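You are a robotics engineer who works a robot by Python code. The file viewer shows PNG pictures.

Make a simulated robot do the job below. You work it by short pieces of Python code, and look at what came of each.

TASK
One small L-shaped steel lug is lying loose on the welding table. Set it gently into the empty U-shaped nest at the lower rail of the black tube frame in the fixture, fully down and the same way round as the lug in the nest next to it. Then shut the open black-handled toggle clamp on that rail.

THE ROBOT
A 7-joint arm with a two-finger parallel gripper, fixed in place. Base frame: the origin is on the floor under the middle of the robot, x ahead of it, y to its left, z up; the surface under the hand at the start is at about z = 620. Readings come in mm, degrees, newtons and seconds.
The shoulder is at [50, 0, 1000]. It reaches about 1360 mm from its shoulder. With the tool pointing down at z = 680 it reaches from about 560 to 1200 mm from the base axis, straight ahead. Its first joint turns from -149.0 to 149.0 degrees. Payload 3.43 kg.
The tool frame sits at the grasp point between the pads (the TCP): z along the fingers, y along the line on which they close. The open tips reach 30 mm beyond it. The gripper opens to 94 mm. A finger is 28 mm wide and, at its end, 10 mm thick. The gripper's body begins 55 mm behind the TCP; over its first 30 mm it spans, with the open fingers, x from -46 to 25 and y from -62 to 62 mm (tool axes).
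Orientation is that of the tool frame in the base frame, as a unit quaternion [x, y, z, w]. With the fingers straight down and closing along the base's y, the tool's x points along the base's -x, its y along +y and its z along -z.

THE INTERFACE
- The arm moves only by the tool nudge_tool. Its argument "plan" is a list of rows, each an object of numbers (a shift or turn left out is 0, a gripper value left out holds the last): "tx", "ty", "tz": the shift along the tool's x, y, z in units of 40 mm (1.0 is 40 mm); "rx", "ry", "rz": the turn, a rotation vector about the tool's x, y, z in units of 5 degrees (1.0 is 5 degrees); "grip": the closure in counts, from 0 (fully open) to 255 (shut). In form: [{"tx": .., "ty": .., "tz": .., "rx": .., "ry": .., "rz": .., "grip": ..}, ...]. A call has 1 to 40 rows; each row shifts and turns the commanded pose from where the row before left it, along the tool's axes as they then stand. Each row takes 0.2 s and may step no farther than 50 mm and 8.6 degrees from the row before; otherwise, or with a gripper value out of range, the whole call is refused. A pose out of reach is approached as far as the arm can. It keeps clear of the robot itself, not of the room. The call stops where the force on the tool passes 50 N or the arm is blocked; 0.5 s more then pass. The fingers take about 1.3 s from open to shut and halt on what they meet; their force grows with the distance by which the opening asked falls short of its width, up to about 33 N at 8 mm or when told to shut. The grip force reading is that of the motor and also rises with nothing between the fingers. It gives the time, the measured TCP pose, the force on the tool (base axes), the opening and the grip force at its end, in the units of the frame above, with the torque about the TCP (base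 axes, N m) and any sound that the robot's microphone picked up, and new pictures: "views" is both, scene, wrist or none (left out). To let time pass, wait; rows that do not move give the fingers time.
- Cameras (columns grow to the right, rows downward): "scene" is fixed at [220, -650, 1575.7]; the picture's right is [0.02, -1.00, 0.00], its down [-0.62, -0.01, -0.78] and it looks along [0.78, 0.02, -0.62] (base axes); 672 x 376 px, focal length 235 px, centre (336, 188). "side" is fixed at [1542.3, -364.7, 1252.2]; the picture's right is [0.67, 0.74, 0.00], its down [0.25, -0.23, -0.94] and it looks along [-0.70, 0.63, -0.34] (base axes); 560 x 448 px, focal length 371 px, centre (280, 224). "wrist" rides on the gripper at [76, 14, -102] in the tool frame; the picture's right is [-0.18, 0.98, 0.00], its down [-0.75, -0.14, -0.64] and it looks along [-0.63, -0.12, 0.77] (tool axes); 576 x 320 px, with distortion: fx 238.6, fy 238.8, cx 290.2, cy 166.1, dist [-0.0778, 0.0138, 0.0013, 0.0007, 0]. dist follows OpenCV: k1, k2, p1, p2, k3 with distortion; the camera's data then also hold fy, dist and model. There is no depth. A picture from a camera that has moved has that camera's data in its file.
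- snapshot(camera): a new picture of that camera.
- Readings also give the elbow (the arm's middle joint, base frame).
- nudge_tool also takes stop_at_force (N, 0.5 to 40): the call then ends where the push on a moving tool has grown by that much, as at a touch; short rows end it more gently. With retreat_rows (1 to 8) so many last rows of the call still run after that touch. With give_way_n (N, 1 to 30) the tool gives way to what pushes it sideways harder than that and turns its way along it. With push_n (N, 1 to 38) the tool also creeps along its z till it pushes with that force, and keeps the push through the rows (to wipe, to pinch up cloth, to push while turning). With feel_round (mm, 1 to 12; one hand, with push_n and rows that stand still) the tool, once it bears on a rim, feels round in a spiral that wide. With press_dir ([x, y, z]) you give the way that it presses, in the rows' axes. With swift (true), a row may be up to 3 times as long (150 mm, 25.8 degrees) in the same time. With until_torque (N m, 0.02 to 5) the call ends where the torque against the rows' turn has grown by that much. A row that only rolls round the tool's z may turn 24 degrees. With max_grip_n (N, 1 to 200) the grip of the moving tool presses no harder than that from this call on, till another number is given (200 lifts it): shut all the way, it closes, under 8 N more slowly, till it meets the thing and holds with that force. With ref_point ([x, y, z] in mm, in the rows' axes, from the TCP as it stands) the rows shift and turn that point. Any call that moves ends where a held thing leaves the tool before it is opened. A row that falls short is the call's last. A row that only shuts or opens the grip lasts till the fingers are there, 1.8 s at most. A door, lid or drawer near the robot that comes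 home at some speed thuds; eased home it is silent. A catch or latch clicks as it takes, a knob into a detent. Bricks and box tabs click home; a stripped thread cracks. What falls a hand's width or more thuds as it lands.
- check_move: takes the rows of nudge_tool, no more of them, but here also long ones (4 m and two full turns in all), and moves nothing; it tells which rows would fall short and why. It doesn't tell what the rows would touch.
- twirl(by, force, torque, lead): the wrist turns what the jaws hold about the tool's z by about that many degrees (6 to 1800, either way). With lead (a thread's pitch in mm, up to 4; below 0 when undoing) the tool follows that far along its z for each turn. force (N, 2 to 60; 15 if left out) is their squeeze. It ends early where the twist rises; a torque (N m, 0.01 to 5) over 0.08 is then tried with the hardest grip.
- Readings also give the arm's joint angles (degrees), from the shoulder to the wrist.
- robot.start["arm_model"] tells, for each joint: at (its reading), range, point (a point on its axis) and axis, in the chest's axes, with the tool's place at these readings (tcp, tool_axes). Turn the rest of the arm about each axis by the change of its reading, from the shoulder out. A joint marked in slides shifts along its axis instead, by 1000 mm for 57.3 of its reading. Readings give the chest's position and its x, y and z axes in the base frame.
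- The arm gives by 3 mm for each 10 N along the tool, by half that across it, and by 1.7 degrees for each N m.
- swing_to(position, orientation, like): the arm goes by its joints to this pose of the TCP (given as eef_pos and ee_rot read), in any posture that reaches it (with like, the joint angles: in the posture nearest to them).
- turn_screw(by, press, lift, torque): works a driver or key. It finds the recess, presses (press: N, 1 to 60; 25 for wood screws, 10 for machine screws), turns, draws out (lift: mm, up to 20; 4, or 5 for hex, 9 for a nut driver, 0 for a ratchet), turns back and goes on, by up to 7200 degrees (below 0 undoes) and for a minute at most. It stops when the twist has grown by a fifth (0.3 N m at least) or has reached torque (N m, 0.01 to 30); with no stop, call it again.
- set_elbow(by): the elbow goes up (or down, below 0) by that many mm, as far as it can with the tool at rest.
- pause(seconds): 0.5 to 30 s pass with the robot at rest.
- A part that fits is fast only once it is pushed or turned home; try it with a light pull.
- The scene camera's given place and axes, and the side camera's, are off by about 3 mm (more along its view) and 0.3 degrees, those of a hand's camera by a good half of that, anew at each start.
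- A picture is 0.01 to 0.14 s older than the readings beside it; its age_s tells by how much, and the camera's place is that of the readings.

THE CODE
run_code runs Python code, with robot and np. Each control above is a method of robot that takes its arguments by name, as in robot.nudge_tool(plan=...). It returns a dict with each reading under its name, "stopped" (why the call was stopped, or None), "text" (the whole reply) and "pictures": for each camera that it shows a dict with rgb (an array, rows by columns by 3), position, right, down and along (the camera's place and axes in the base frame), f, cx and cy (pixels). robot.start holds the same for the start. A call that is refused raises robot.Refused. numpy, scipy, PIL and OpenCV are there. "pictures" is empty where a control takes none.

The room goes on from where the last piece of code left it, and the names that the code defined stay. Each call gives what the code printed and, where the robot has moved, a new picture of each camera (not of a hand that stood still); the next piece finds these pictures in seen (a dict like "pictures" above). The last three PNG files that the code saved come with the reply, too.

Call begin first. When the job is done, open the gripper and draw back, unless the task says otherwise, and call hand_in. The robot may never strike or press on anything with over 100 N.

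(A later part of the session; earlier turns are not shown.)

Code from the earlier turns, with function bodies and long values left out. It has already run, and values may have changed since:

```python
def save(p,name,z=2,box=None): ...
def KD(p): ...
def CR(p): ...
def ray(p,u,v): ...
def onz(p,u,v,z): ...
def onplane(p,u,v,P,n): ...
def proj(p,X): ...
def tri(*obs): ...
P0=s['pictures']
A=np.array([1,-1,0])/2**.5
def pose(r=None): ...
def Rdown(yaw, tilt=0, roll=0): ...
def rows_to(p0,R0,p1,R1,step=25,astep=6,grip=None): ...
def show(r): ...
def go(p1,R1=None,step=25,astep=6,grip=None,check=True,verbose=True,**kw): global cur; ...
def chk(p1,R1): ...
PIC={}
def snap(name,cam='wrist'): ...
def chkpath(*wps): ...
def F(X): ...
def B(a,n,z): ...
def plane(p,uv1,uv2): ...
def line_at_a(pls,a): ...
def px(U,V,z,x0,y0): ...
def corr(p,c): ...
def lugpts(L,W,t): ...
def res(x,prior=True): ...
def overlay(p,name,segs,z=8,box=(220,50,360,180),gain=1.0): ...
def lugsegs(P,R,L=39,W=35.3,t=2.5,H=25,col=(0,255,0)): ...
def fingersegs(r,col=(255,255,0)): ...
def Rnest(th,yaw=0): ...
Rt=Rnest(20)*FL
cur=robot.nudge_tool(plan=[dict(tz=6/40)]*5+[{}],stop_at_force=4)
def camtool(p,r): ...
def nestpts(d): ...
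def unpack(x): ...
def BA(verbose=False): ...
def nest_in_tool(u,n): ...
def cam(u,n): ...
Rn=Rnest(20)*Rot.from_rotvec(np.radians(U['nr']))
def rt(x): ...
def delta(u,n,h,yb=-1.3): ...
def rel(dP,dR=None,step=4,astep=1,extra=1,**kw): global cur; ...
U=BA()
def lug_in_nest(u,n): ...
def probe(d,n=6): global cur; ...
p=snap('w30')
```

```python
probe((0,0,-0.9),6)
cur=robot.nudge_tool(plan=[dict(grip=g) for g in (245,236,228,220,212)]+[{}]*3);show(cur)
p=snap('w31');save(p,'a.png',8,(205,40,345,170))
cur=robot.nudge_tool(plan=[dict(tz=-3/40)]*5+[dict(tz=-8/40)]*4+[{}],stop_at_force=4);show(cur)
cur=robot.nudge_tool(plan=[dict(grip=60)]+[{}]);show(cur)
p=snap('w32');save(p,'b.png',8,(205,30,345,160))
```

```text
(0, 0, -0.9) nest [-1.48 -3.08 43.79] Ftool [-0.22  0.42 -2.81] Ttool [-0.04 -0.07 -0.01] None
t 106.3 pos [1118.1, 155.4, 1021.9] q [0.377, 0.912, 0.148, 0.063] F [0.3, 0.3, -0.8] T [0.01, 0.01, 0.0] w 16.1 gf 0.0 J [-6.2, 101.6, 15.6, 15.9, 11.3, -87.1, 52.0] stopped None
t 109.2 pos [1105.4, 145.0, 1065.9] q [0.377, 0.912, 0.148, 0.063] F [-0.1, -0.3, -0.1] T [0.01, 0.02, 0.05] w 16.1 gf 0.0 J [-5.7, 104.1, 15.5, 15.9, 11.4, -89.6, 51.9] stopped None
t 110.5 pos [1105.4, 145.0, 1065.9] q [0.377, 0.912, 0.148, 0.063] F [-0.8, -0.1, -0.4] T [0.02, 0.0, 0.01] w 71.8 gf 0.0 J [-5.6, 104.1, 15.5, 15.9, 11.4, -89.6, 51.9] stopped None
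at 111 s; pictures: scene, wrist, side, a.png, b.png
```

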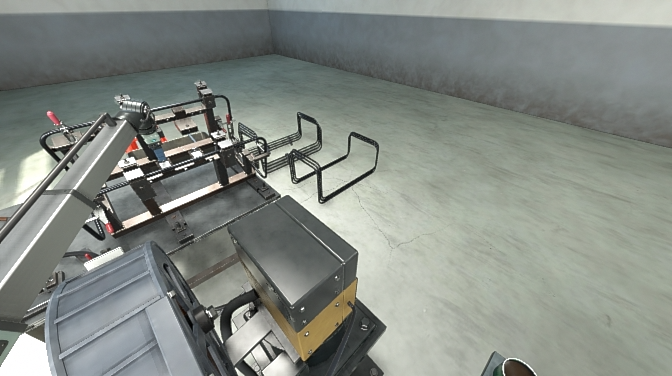

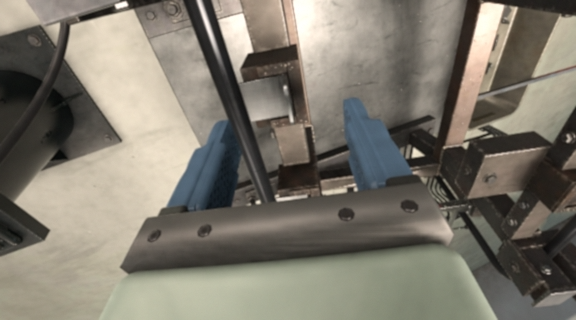

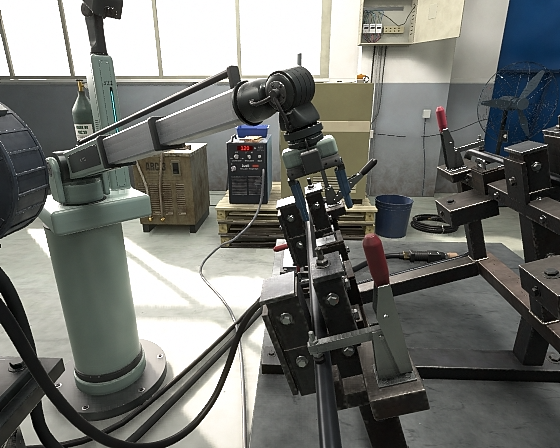

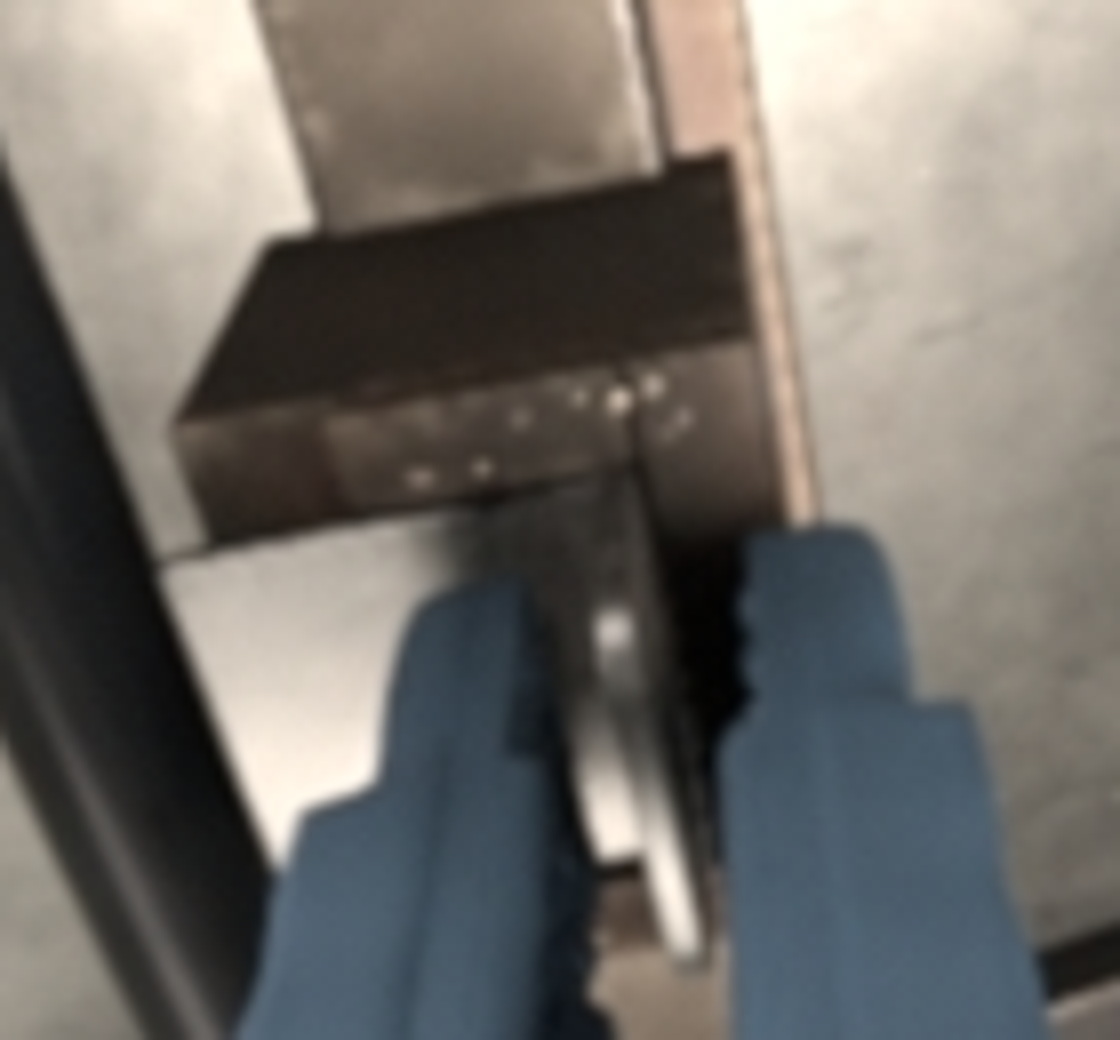

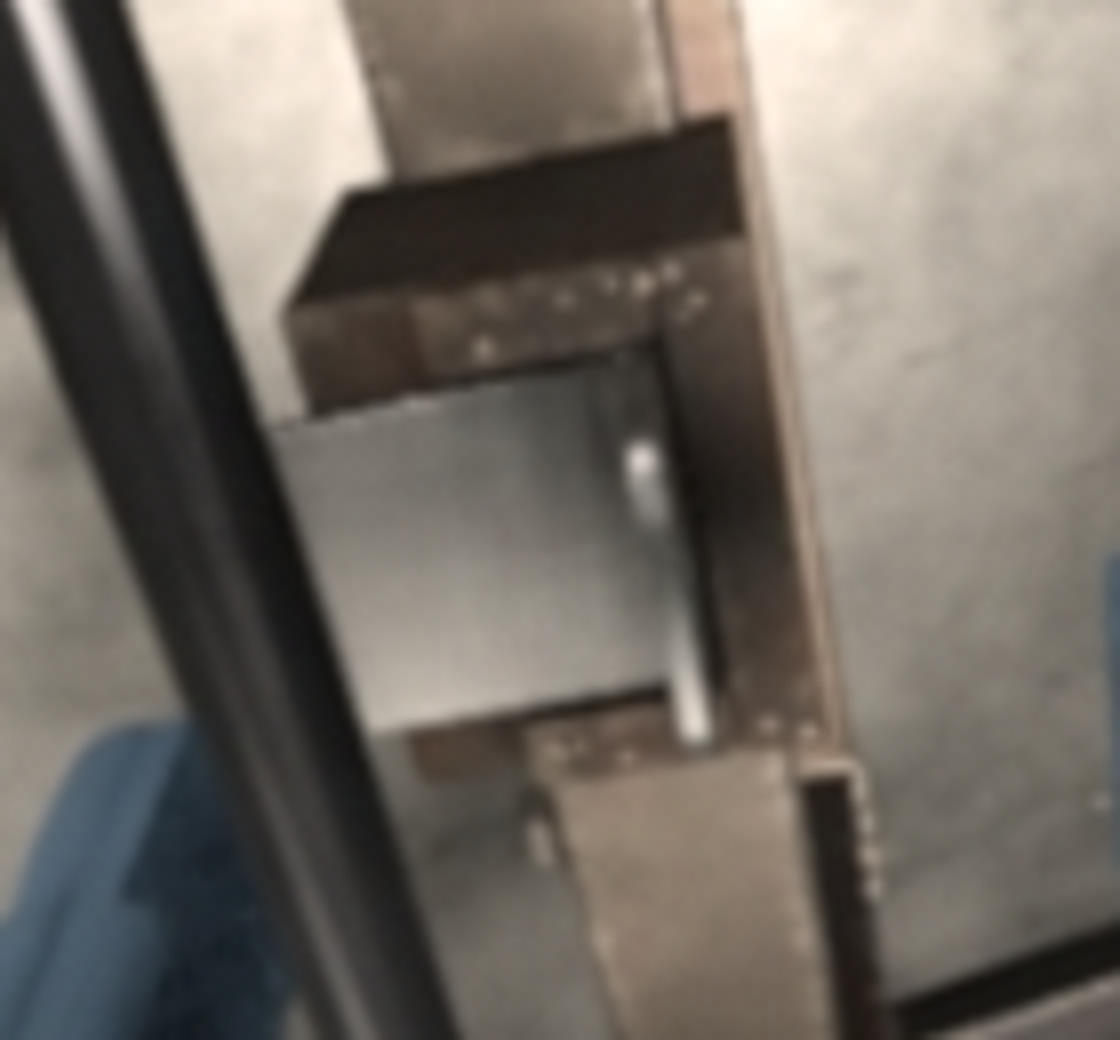

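```python
go(B(745,860,1120),Rt,step=20,grip=0)
go(B(745,860,1120),Rdown(45,17),astep=6)
go(B(745,875,1068),Rdown(45,17),step=12)
p=snap('w33');save(p,'a.png',4,(140,10,440,170))
go(B(685,875,1066),Rdown(45,17),step=12)
p=snap('w34');save(p,'b.png',8,(220,30,360,160))
go(B(805,875,1066),Rdown(45,17),step=15)
p=snap('w35');save(p,'c.png',4,(210,10,510,170))
```

```text
t 111.9 pos [1136.7, 80.7, 1119.7] q [0.376, 0.911, 0.158, 0.065] F [0.5, 0.4, 0.3] T [0.01, 0.0, 0.0] w 93.5 gf 0.0 J [-1.8, 106.6, 16.5, 16.9, 13.4, -91.8, 48.8] stopped None
t 115.2 pos [1134.3, 81.5, 1119.0] q [-0.377, 0.914, 0.06, 0.14] F [0.2, 0.0, -0.7] T [-0.01, -0.02, 0.01] w 93.5 gf 0.1 J [-2.1, 106.6, 16.7, 17.0, 12.0, -93.6, -40.7] stopped None
t 116.6 pos [1146.3, 90.4, 1067.5] q [-0.378, 0.915, 0.053, 0.132] F [0.5, -1.0, 0.1] T [-0.03, -0.02, -0.02] w 93.5 gf 0.1 J [-2.8, 103.8, 16.7, 17.0, 10.9, -91.4, -40.7] stopped None
t 118.5 pos [1102.3, 135.4, 1065.6] q [-0.38, 0.912, 0.06, 0.139] F [1.0, -0.5, 0.0] T [0.04, 0.01, 0.0] w 93.5 gf 0.0 J [-5.2, 104.2, 15.5, 15.8, 11.3, -90.7, -38.6] stopped None
t 120.8 pos [1188.0, 49.2, 1066.6] q [-0.382, 0.912, 0.055, 0.137] F [-0.1, -0.6, 0.0] T [0.02, 0.0, 0.01] w 93.5 gf 0.1 J [-0.4, 103.3, 17.8, 18.1, 11.7, -90.8, -43.4] stopped None
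at 121 s; pictures: scene, wrist, side, a.png, b.png, c.png
```

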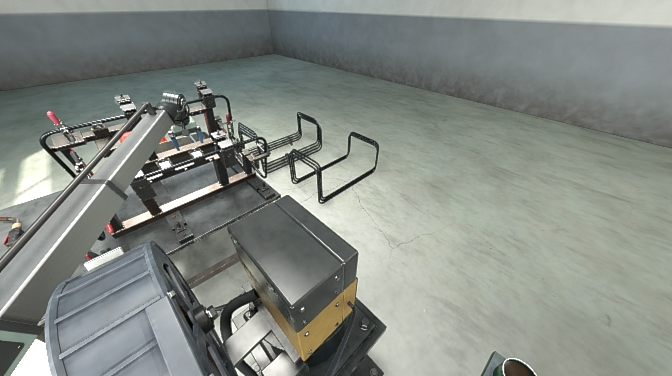

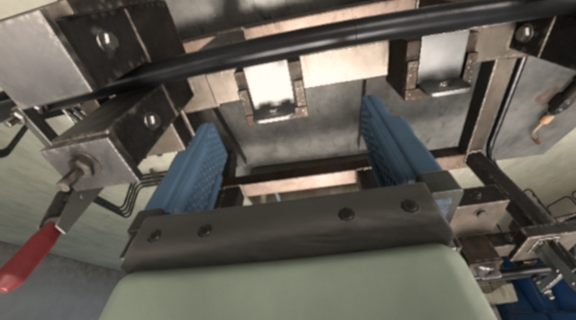

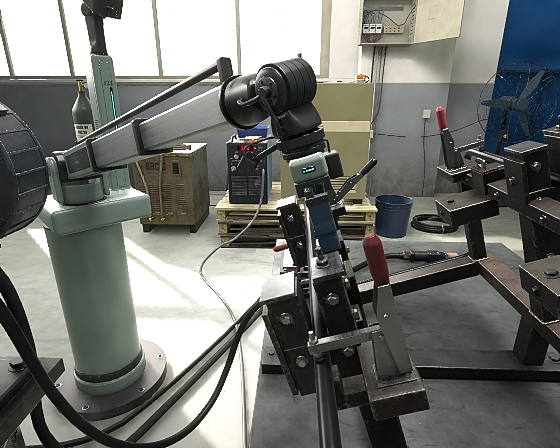

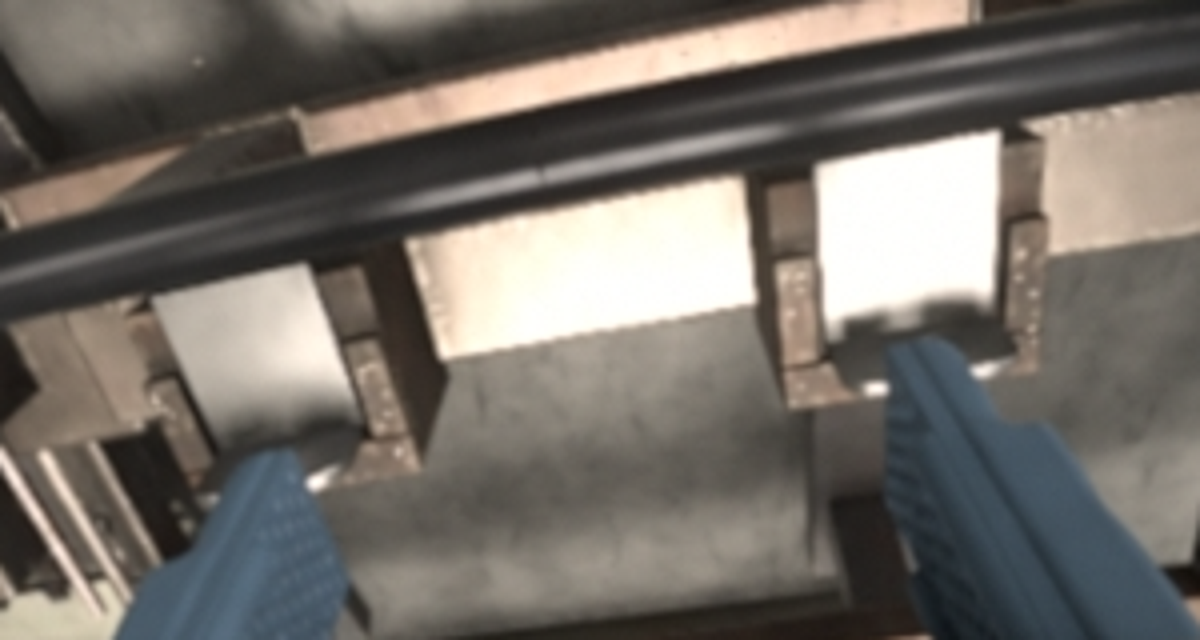

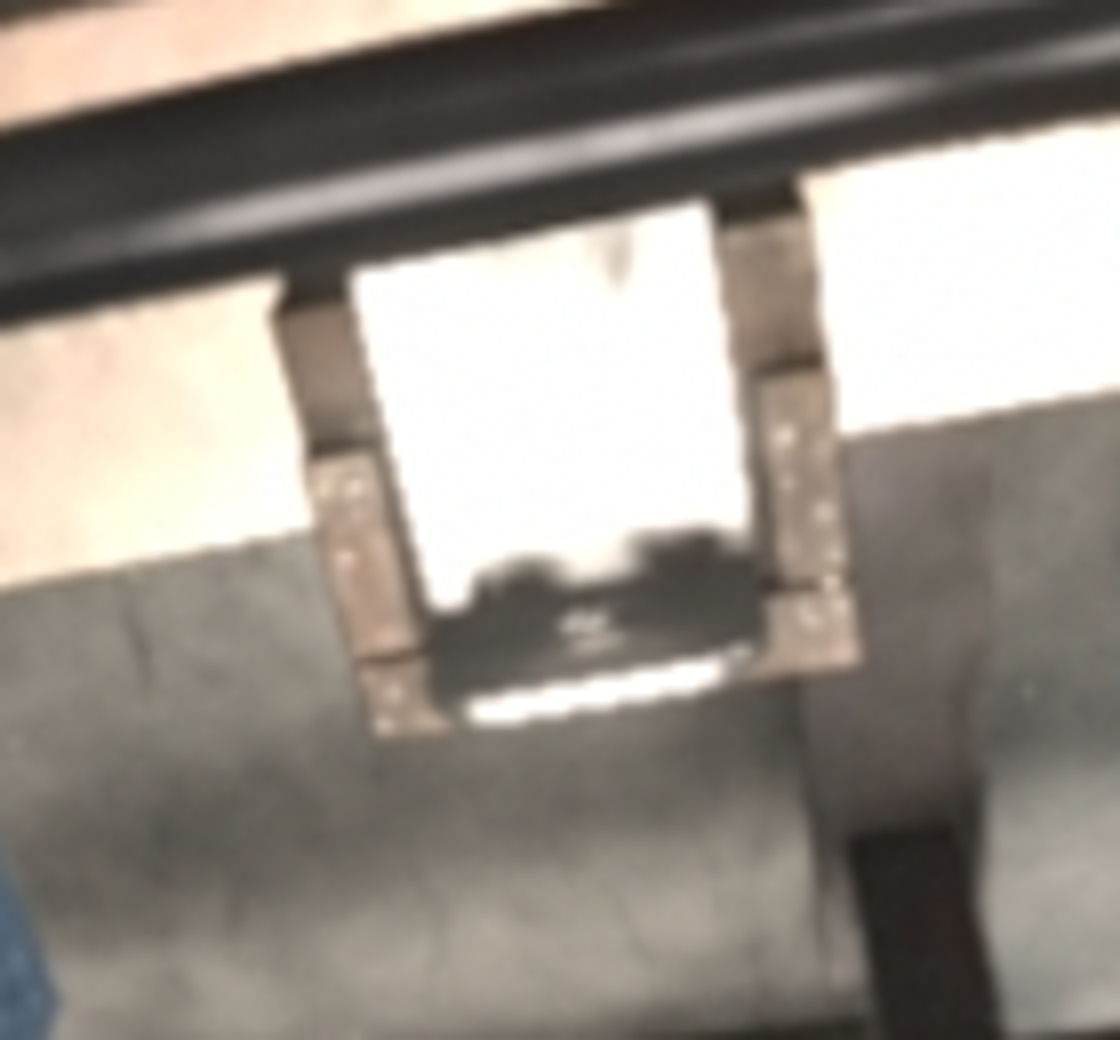

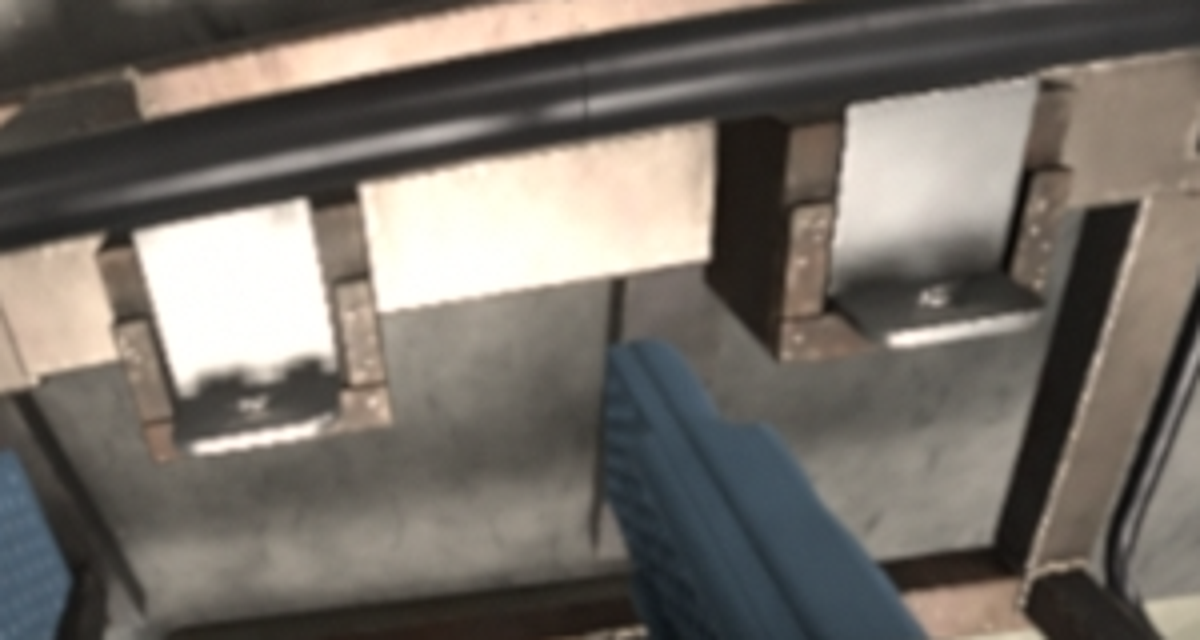

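```python
chkpath((B(780,850,1150),Rdown(45,17)),(B(560,900,1170),Rdown(45,17)),(B(430,920,1170),Rdown(45,17)))
go(B(780,850,1160),Rdown(45,17),step=20)
go(B(540,900,1170),Rdown(45,17),step=20)
p=snap('c1');save(p,'a.png',4,(300,0,576,260))
go(B(430,920,1170),Rdown(45,17),step=20)
p=snap('c2');save(p,'b.png',5,(190,0,390,220))
save(P0['side'],'c.png',12,(300,150,385,230))
```

```text
2 6 9 every row is in reach
t 122.1 pos [1152.7, 49.6, 1163.3] q [-0.376, 0.915, 0.055, 0.134] F [-0.7, -0.1, -0.2] T [-0.04, -0.02, 0.01] w 93.5 gf 0.1 J [-0.5, 108.4, 17.6, 17.9, 11.6, -96.2, -41.7] stopped None
t 125.0 pos [1018.4, 255.7, 1169.5] q [-0.376, 0.915, 0.058, 0.136] F [-0.3, 0.3, -0.1] T [0.0, 0.0, -0.02] w 93.5 gf 0.2 J [-13.0, 110.7, 14.7, 15.0, 9.1, -96.2, -29.5] stopped None
t 126.6 pos [953.9, 345.3, 1171.6] q [-0.379, 0.913, 0.058, 0.14] F [-0.2, -0.2, 0.2] T [-0.02, -0.02, 0.03] w 93.5 gf 0.0 J [-19.5, 111.6, 13.7, 14.0, 7.4, -95.7, -23.9] stopped None
at 127 s; pictures: scene, wrist, side, a.png, b.png, c.png
```

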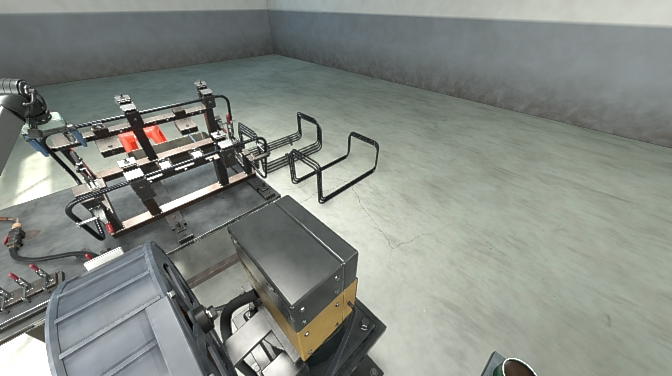

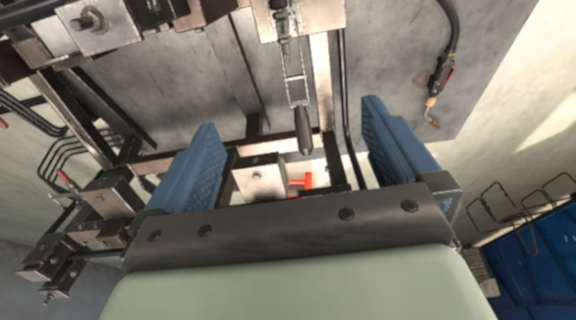

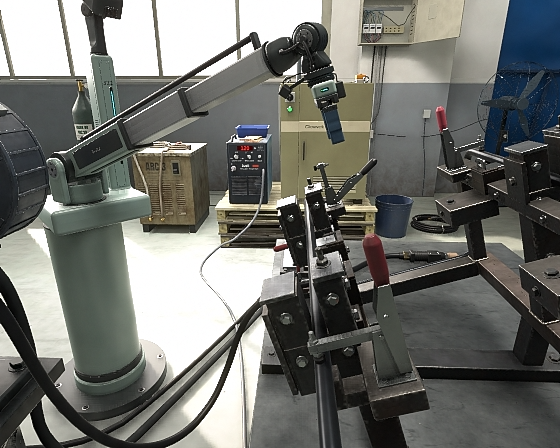

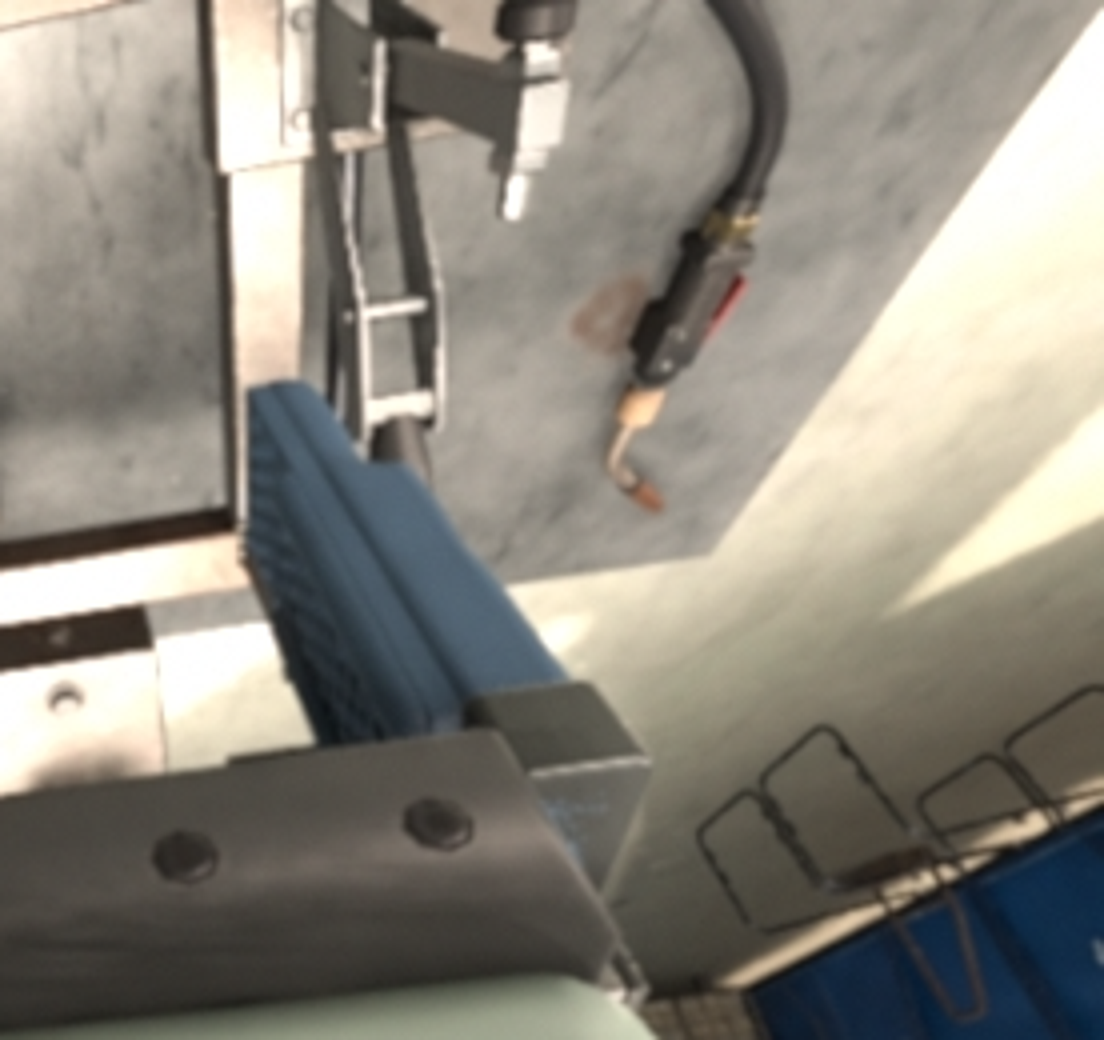

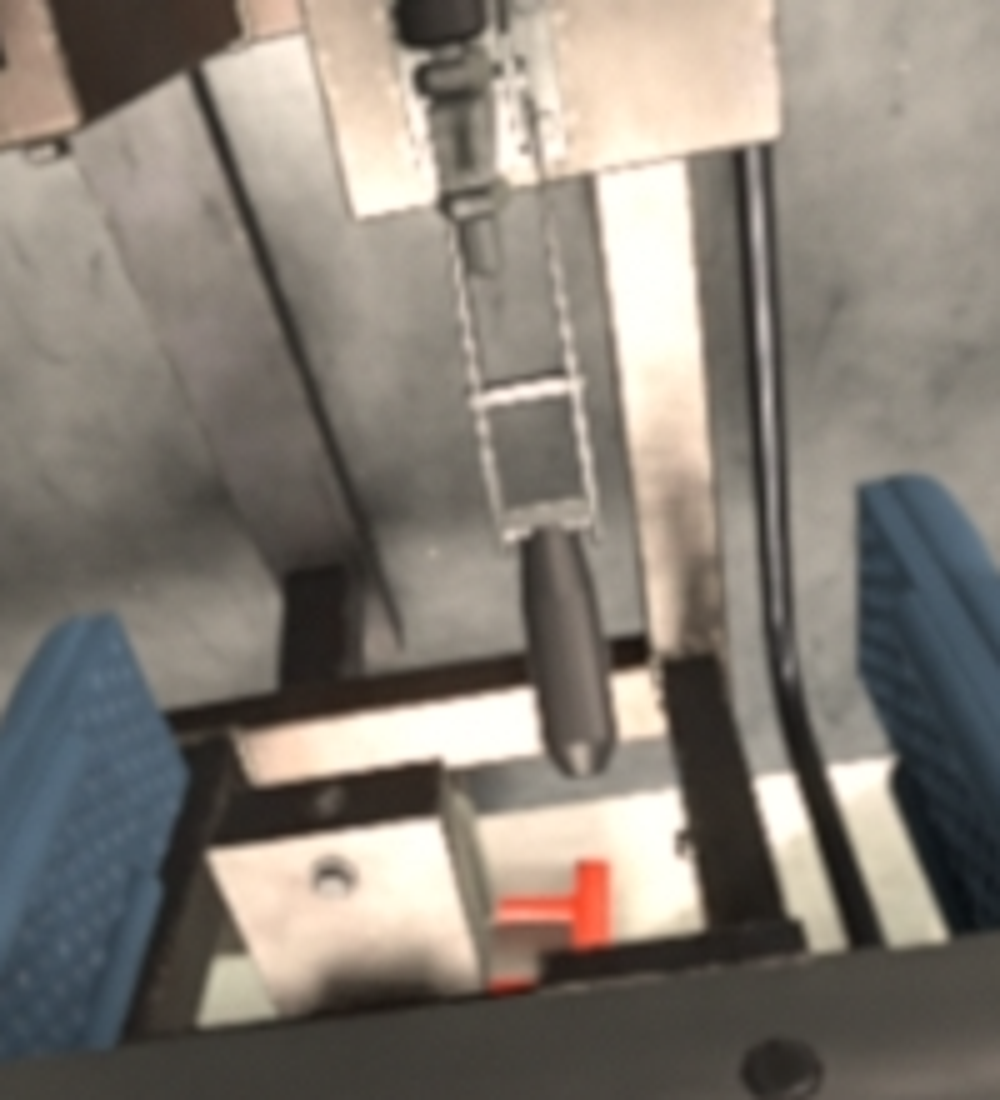

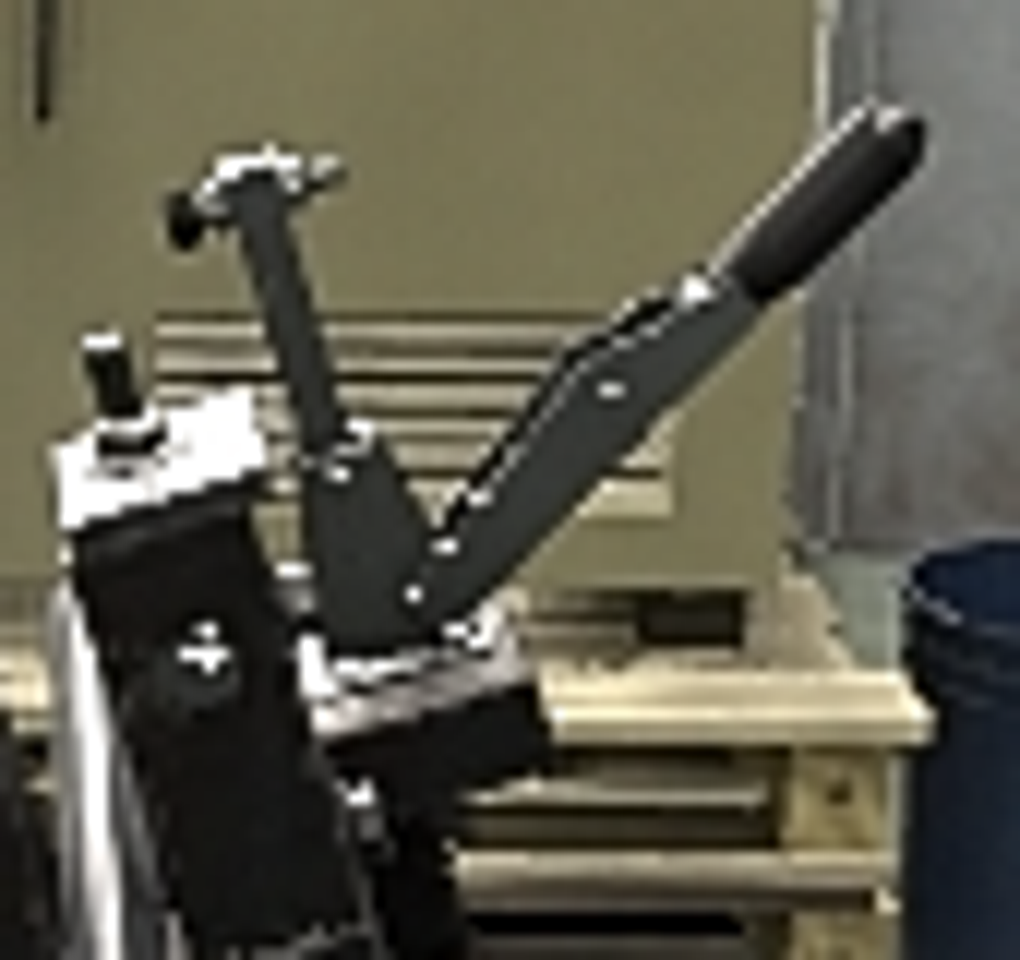

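```python
for k,uv in dict(piv=(415,593),tip=(910,122),grip0=(745,280),pin=(610,388),armpiv=(340,472)).items():
    print(k,F(onplane(P0['side'],300+uv[0]/12,150+uv[1]/12,B(441 if 'pi' in k else 431,0,0),A)))
chkpath((B(350,940,1170),Rdown(0,25)),(B(340,950,1160),Rdown(-45,30)),(B(345,955,1100),Rdown(-45,35)))
go(B(350,940,1170),Rdown(0,25),step=20)
go(B(340,950,1160),Rdown(-45,30),step=20)
p=snap('c3');save(p,'a.png',4,(140,0,440,220))
```

```text
piv [441.   929.11 996.49]
tip [ 431.   1025.73 1094.63]
grip0 [ 431.    994.75 1061.68]
pin [ 441.    967.01 1040.91]
armpiv [ 441.    912.27 1022.44]
4 8 10 every row is in reach
t 128.7 pos [911.8, 418.2, 1167.2] q [-0.001, 0.977, -0.002, 0.214] F [-0.6, 0.2, -0.4] T [0.0, -0.01, 0.03] w 93.5 gf 0.0 J [-28.2, 111.5, 12.8, 13.0, -11.6, -89.5, 25.9] stopped None
t 130.7 pos [913.0, 431.2, 1160.3] q [0.373, 0.891, -0.096, 0.241] F [0.2, 0.4, -0.5] T [0.0, 0.0, 0.02] w 93.5 gf 0.2 J [-32.3, 109.6, 14.0, 14.3, -29.8, -100.5, 69.9] stopped None
at 131 s; pictures: scene, wrist, side, a.png
```

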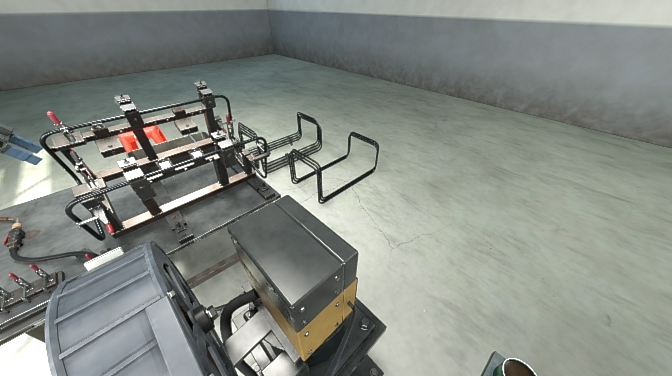

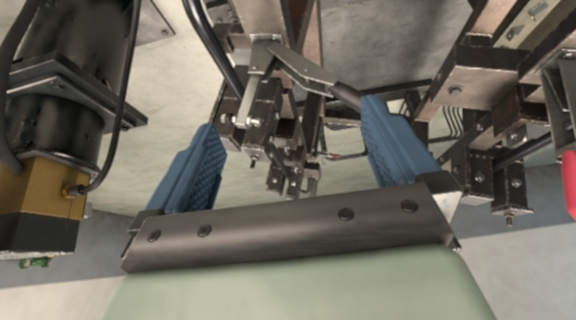

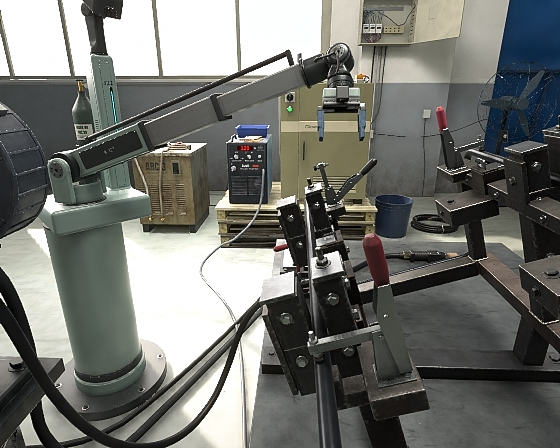

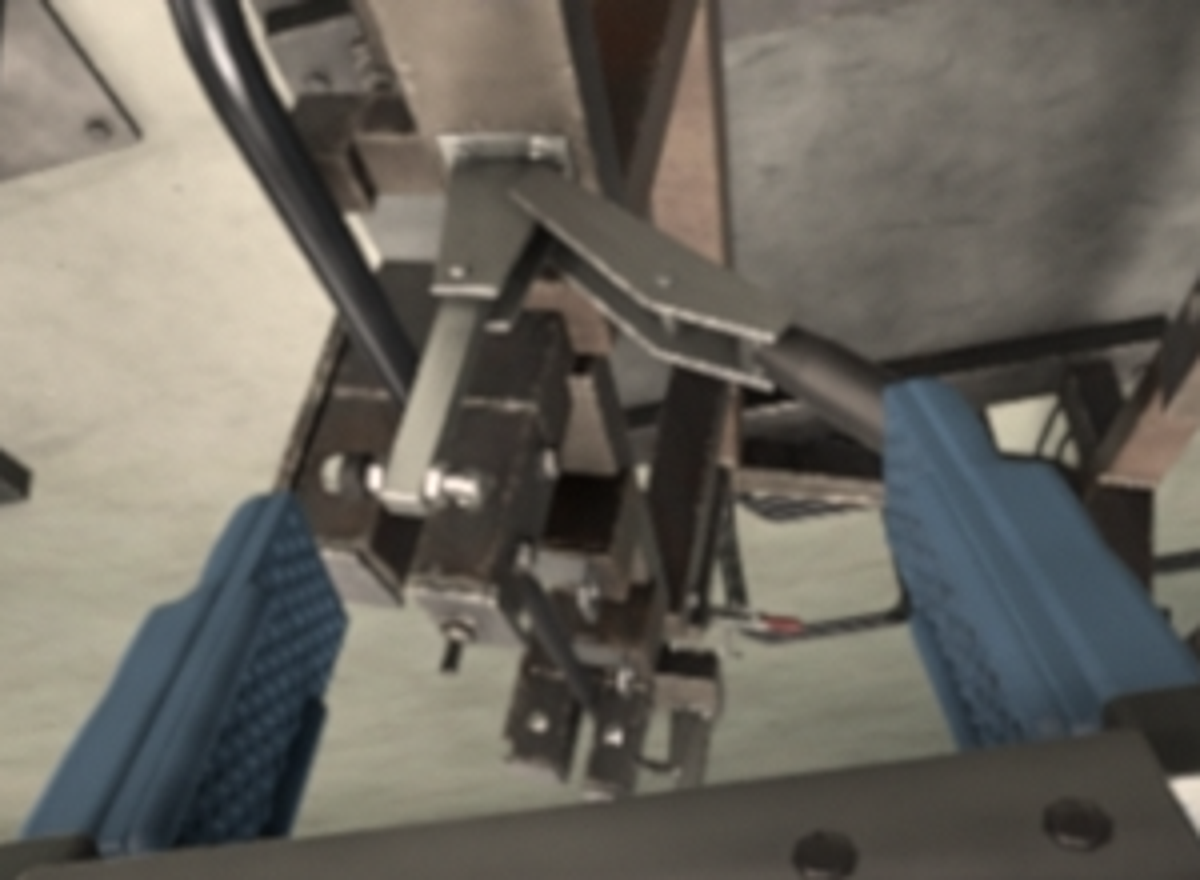

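```python
go(B(360,975,1095),Rdown(-45,35),step=12,stop_at_force=5)
p=snap('c4');save(p,'a.png',6,(180,20,390,200))
save(P0['side'],'b.png',8,(295,225,435,430))
```

```text
t 134.1 pos [943.7, 433.3, 1093.2] q [0.364, 0.882, -0.115, 0.278] F [0.7, 0.1, 0.4] T [0.01, 0.02, -0.02] w 93.5 gf 0.1 J [-32.4, 105.0, 14.1, 14.4, -34.2, -95.2, 71.0] stopped None
at 134 s; pictures: scene, wrist, side, a.png, b.png
```

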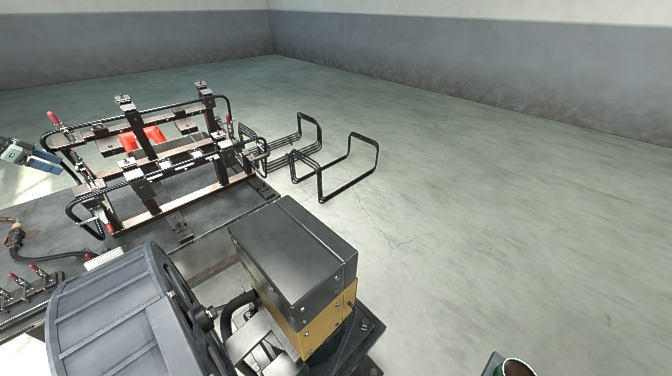

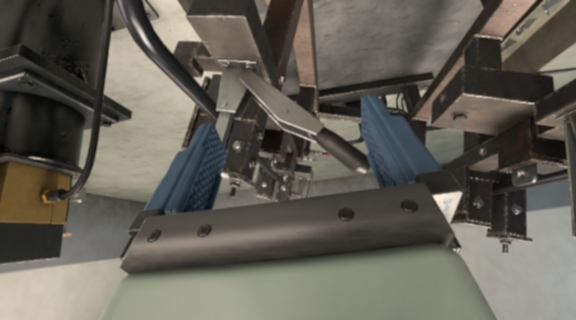

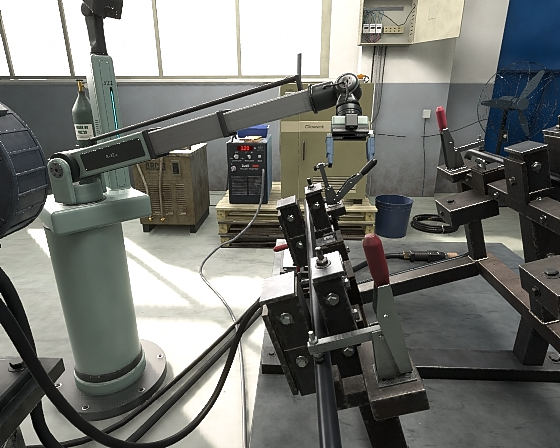

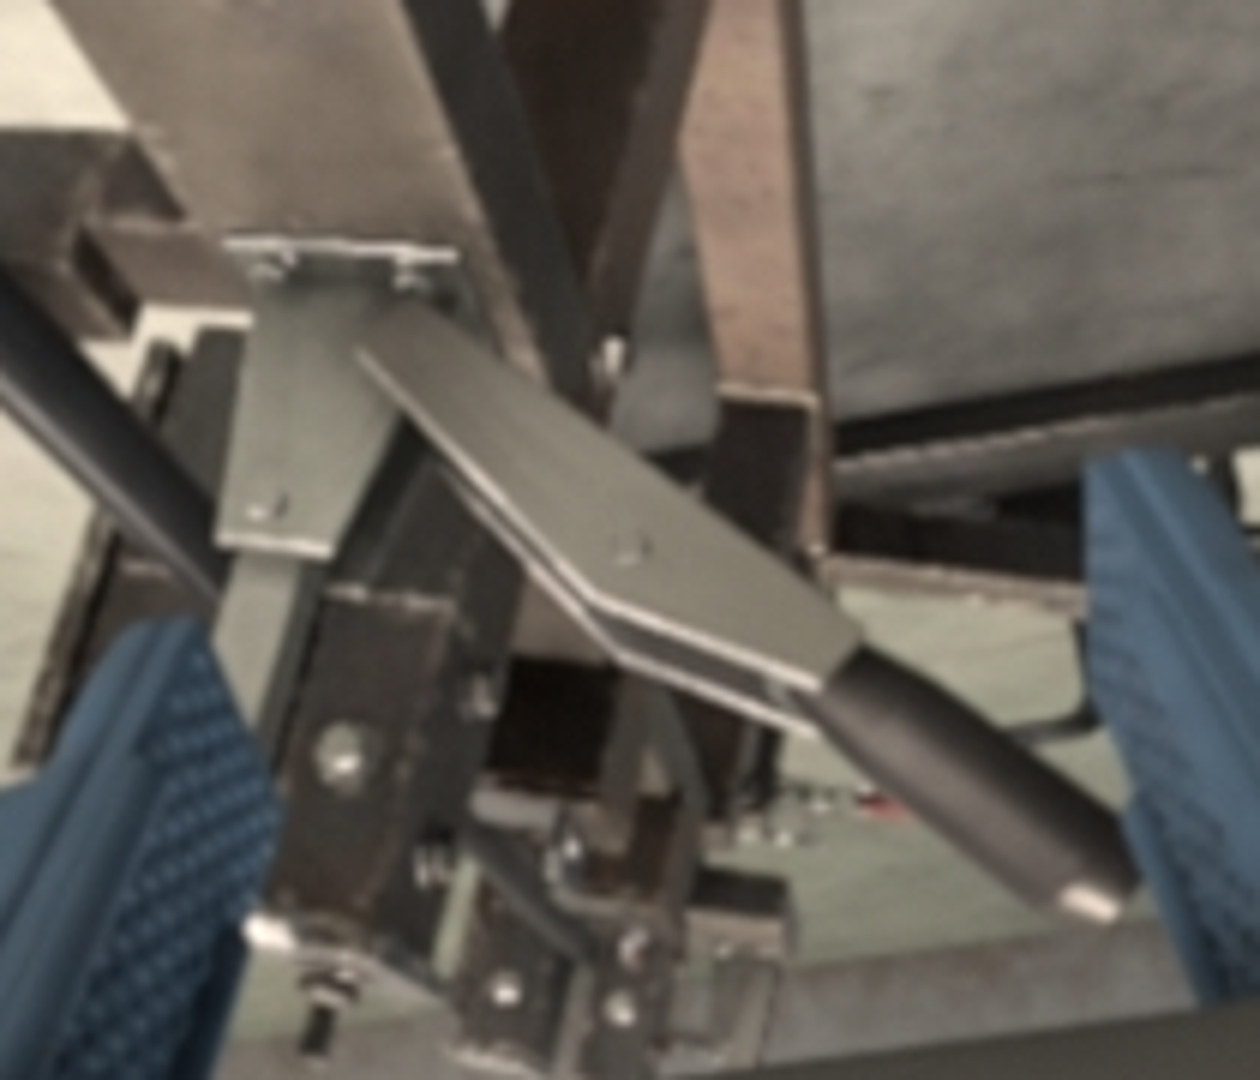

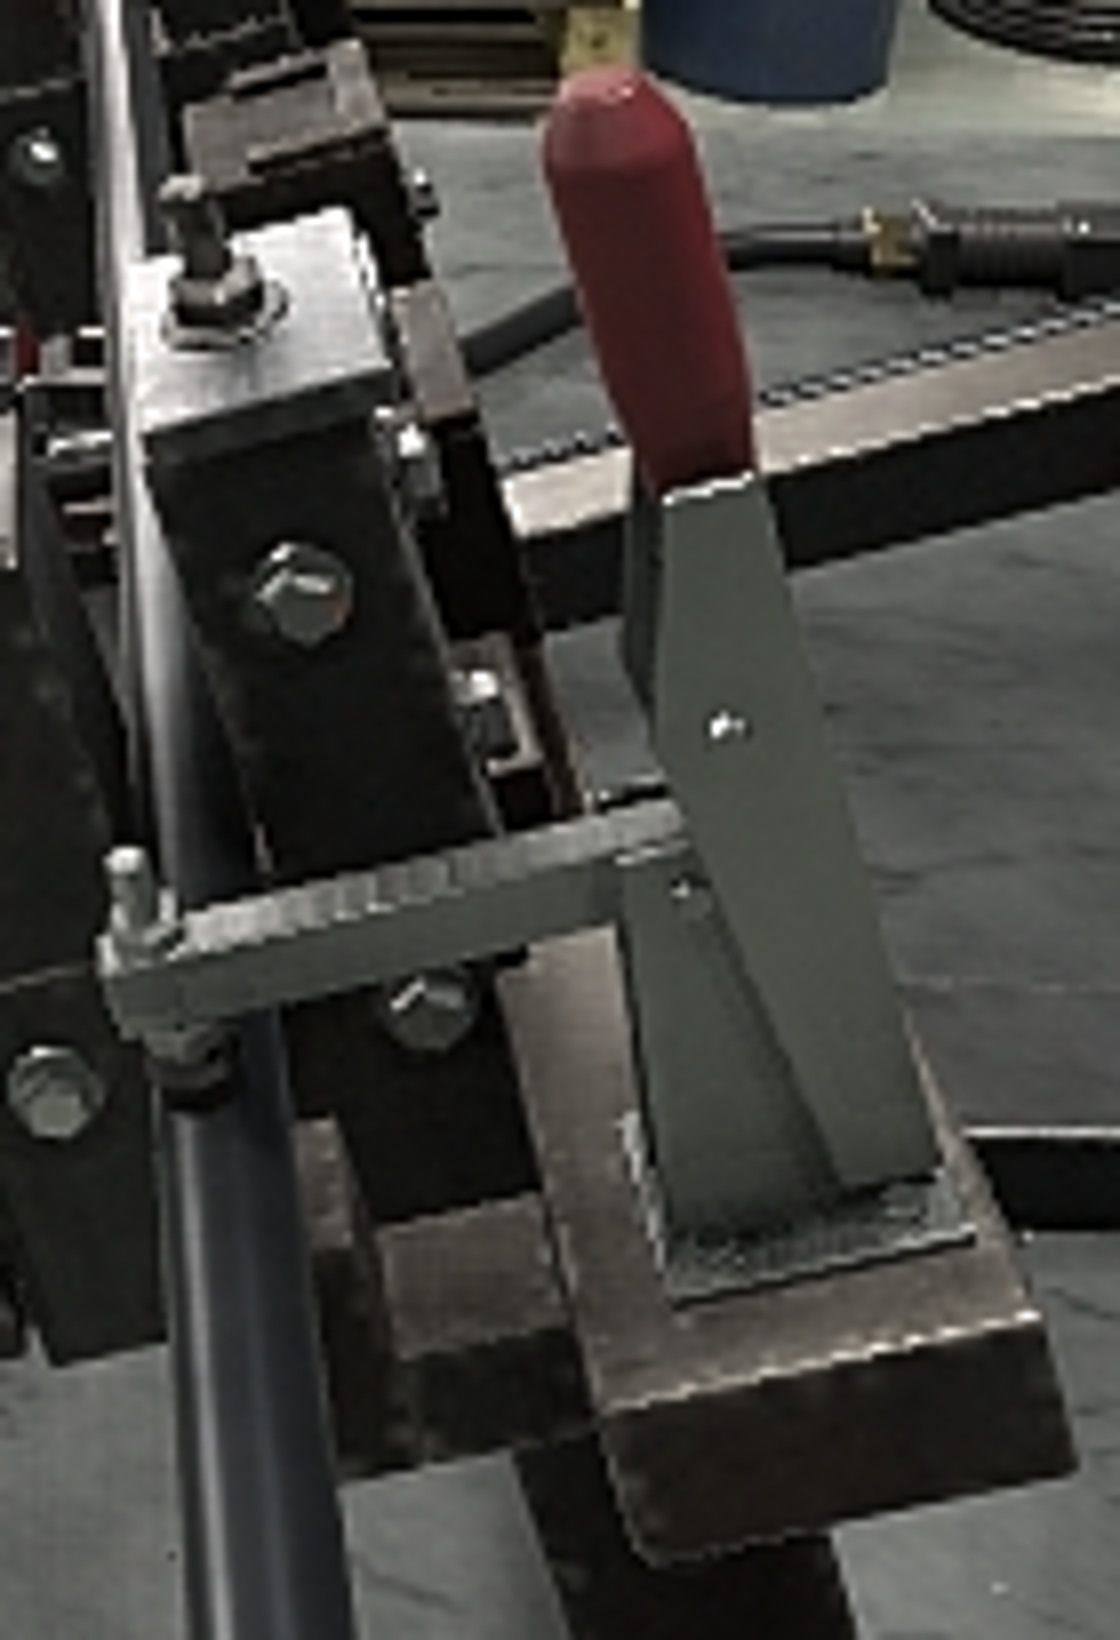

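```python
CC=U['c']+np.array([0,0,-1.5,0,0,0])
c1,c2,c3,c4=[corr(PIC[k],CC) for k in('c1','c2','c3','c4')]
O1,O2,O3,O4=(4,300,0),(5,190,0),(4,140,0),(6,180,20)
def T(name,*l):
    X,e=tri(*[(c,*px(*uv,*o)) for c,o,uv in l]);print(name,F(X),e);return X
T('bot front',(c4,O4,(360,348)),(c3,O3,(511,191)))
T('bot back',(c4,O4,(420,300)),(c3,O3,(548,166)))
T('bend',(c4,O4,(593,594)),(c3,O3,(655,305)),(c1,O1,(440,290)))
T('top front',(c4,O4,(817,688)),(c3,O3,(775,340)),(c1,O1,(441,425)),(c2,O2,(595,520)))
T('top front far',(c4,O4,(812,735)),(c3,O3,(772,389)),(c2,O2,(507,538)))
T('pin',(c4,O4,(632,549)),(c3,O3,(665,281)),(c2,O2,(584,383)))
T('armpiv',(c4,O4,(262,505)),(c3,O3,(458,271)))
T('tip',(c4,O4,(1118,897)),(c2,O2,(581,765)))
for nm,uv in dict(bf=(360,348),bb=(420,300),tf=(817,688),tb=(862,640),pin=(632,549),ap=(262,505),basef=(225,243),baseb=(457,256)).items(): print(nm,F(onplane(c4,*px(*uv,*O4),B(423 if 'base' not in nm else 416,0,0),A)))
for nm,uv in dict(g0=(838,684),g1=(1085,865),gl=(985,855),gr=(1030,765),tip=(1118,897)).items(): print(nm,F(onplane(c4,*px(*uv,*O4),B(432,0,0),A)))
# red clamp, for its shut geometry
for nm,uv in dict(bf=(840,1188),bb=(940,1160),tf=(665,497),tb=(760,475),pin=(724,724),ap=(687,892),basef=(678,1305),baseb=(975,1238)).items(): print(nm,F(onplane(P0['side'],295+uv[0]/8,225+uv[1]/8,B(1030,0,0),A)))
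```

```text
bot front [419.24 930.3  989.67] [[-0.3, -0.2], [0.3, 0.1]]
bot back [417.17 941.47 985.02] [[0.2, 0.1], [-0.1, -0.1]]
bend [ 418.16  964.16 1040.16] [[0.6, 0.3], [-1.0, -0.5], [-0.3, 0.6]]
top front [ 417.23  992.33 1058.73] [[-0.9, -1.0], [-0.7, -0.6], [0.8, -0.9], [-1.0, 2.8]]
top front far [ 435.25  991.04 1059.44] [[-0.4, -0.1], [-0.9, -1.1], [-0.4, 1.6]]
pin [ 413.8   969.8  1037.14] [[-0.6, 1.1], [1.0, -0.8], [-0.1, -0.7]]
armpiv [ 420.68  913.09 1013.6 ] [[-0.2, -0.1], [0.2, 0.1]]
tip [ 426.55 1028.44 1091.9 ] [[-0.1, -0.1], [0.0, 0.1]]
bf [423.   929.37 986.95]
bb [423.   939.73 980.08]
tf [ 423.    993.01 1057.35]
tb [ 423.   1000.21 1051.22]
pin [ 423.    969.35 1031.1 ]
ap [ 423.    912.3  1012.22]
basef [416.   909.63 966.87]
baseb [416.   947.99 979.03]
g0 [ 432.    996.21 1053.51]
g1 [ 432.   1026.01 1085.64]
gl [ 432.   1012.78 1082.22]
gr [ 432.   1021.16 1070.12]
tip [ 432.   1029.57 1090.76]
bf [1030.    943.94  974.36]
bb [1030.    956.25  979.38]
tf [1030.    912.33 1075.81]
tb [1030.    923.27 1079.06]
pin [1030.    922.3  1044.43]
ap [1030.    920.02 1019.69]
basef [1030.    924.75  954.22]
baseb [1030.    962.26  966.95]
at 134 s; pictures: none, as the robot has not moved
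```

```python
Cn,Cz,Ca=936.3,988.0,426.5
def arcpose(ang,rad=118,tilt0=10,ang0=48.5,depth=12):
    R=Rdown(45,tilt0+ang-ang0);G=B(Ca,Cn+rad*np.cos(np.radians(ang)),Cz+rad*np.sin(np.radians(ang)))
    return G-R.apply([0,0,depth]),R
Pg,Rg=arcpose(48.5);zg=Rg.apply([0,0,1])
chkpath((B(345,960,1165),Rdown(-45,30)),(B(380,980,1170),Rdown(0,22)),(Pg-zg*70,Rg),(Pg,Rg),*[arcpose(a) for a in (60,70,80,90,100,110,115)])
go(B(345,960,1165),Rdown(-45,30),step=20)
go(B(380,980,1170),Rdown(0,22),step=20,grip=110)
go(Pg-zg*70,Rg,step=15)
go(Pg-zg*45,Rg,step=8,stop_at_force=5)
p=snap('c5')
hs=[(np.array([B(Ca,Cn,Cz),B(Ca,1028.4,1091.9)]),(0,255,0)),(np.array([Pg+zg*12+A*8,Pg+zg*12-A*8]),(255,0,0))]
overlay(corr(p,CC),'a.png',hs,z=6,box=(200,0,380,180))
```

```text
2 6 10 12 13 14 15 16 17 18 19 every row is in reach
t 135.3 pos [922.2, 437.7, 1167.8] q [0.368, 0.893, -0.099, 0.239] F [-0.4, -0.3, 0.3] T [0.02, 0.0, -0.01] w 93.5 gf 0.1 J [-32.4, 109.7, 14.4, 14.7, -29.9, -100.8, 69.1] stopped None
t 137.3 pos [963.7, 423.1, 1169.1] q [-0.003, 0.981, -0.001, 0.192] F [-0.2, -0.5, -0.1] T [0.01, 0.0, -0.01] w 53.9 gf 0.1 J [-26.7, 110.7, 14.3, 14.5, -9.8, -90.8, 24.6] stopped None
t 139.4 pos [1009.3, 405.4, 1158.5] q [-0.377, 0.922, 0.035, 0.08] F [0.3, -0.2, 0.5] T [0.04, 0.02, -0.01] w 53.9 gf 0.1 J [-22.1, 109.4, 16.2, 16.4, 4.1, -100.2, -21.3] stopped None
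t 140.9 pos [1010.6, 408.0, 1131.0] q [-0.381, 0.92, 0.036, 0.079] F [0.5, 0.3, -0.4] T [0.04, -0.02, 0.0] w 53.9 gf 0.0 J [-22.3, 107.9, 16.1, 16.3, 4.1, -98.8, -21.8] stopped None
at 141 s; pictures: scene, wrist, side, a.png
```

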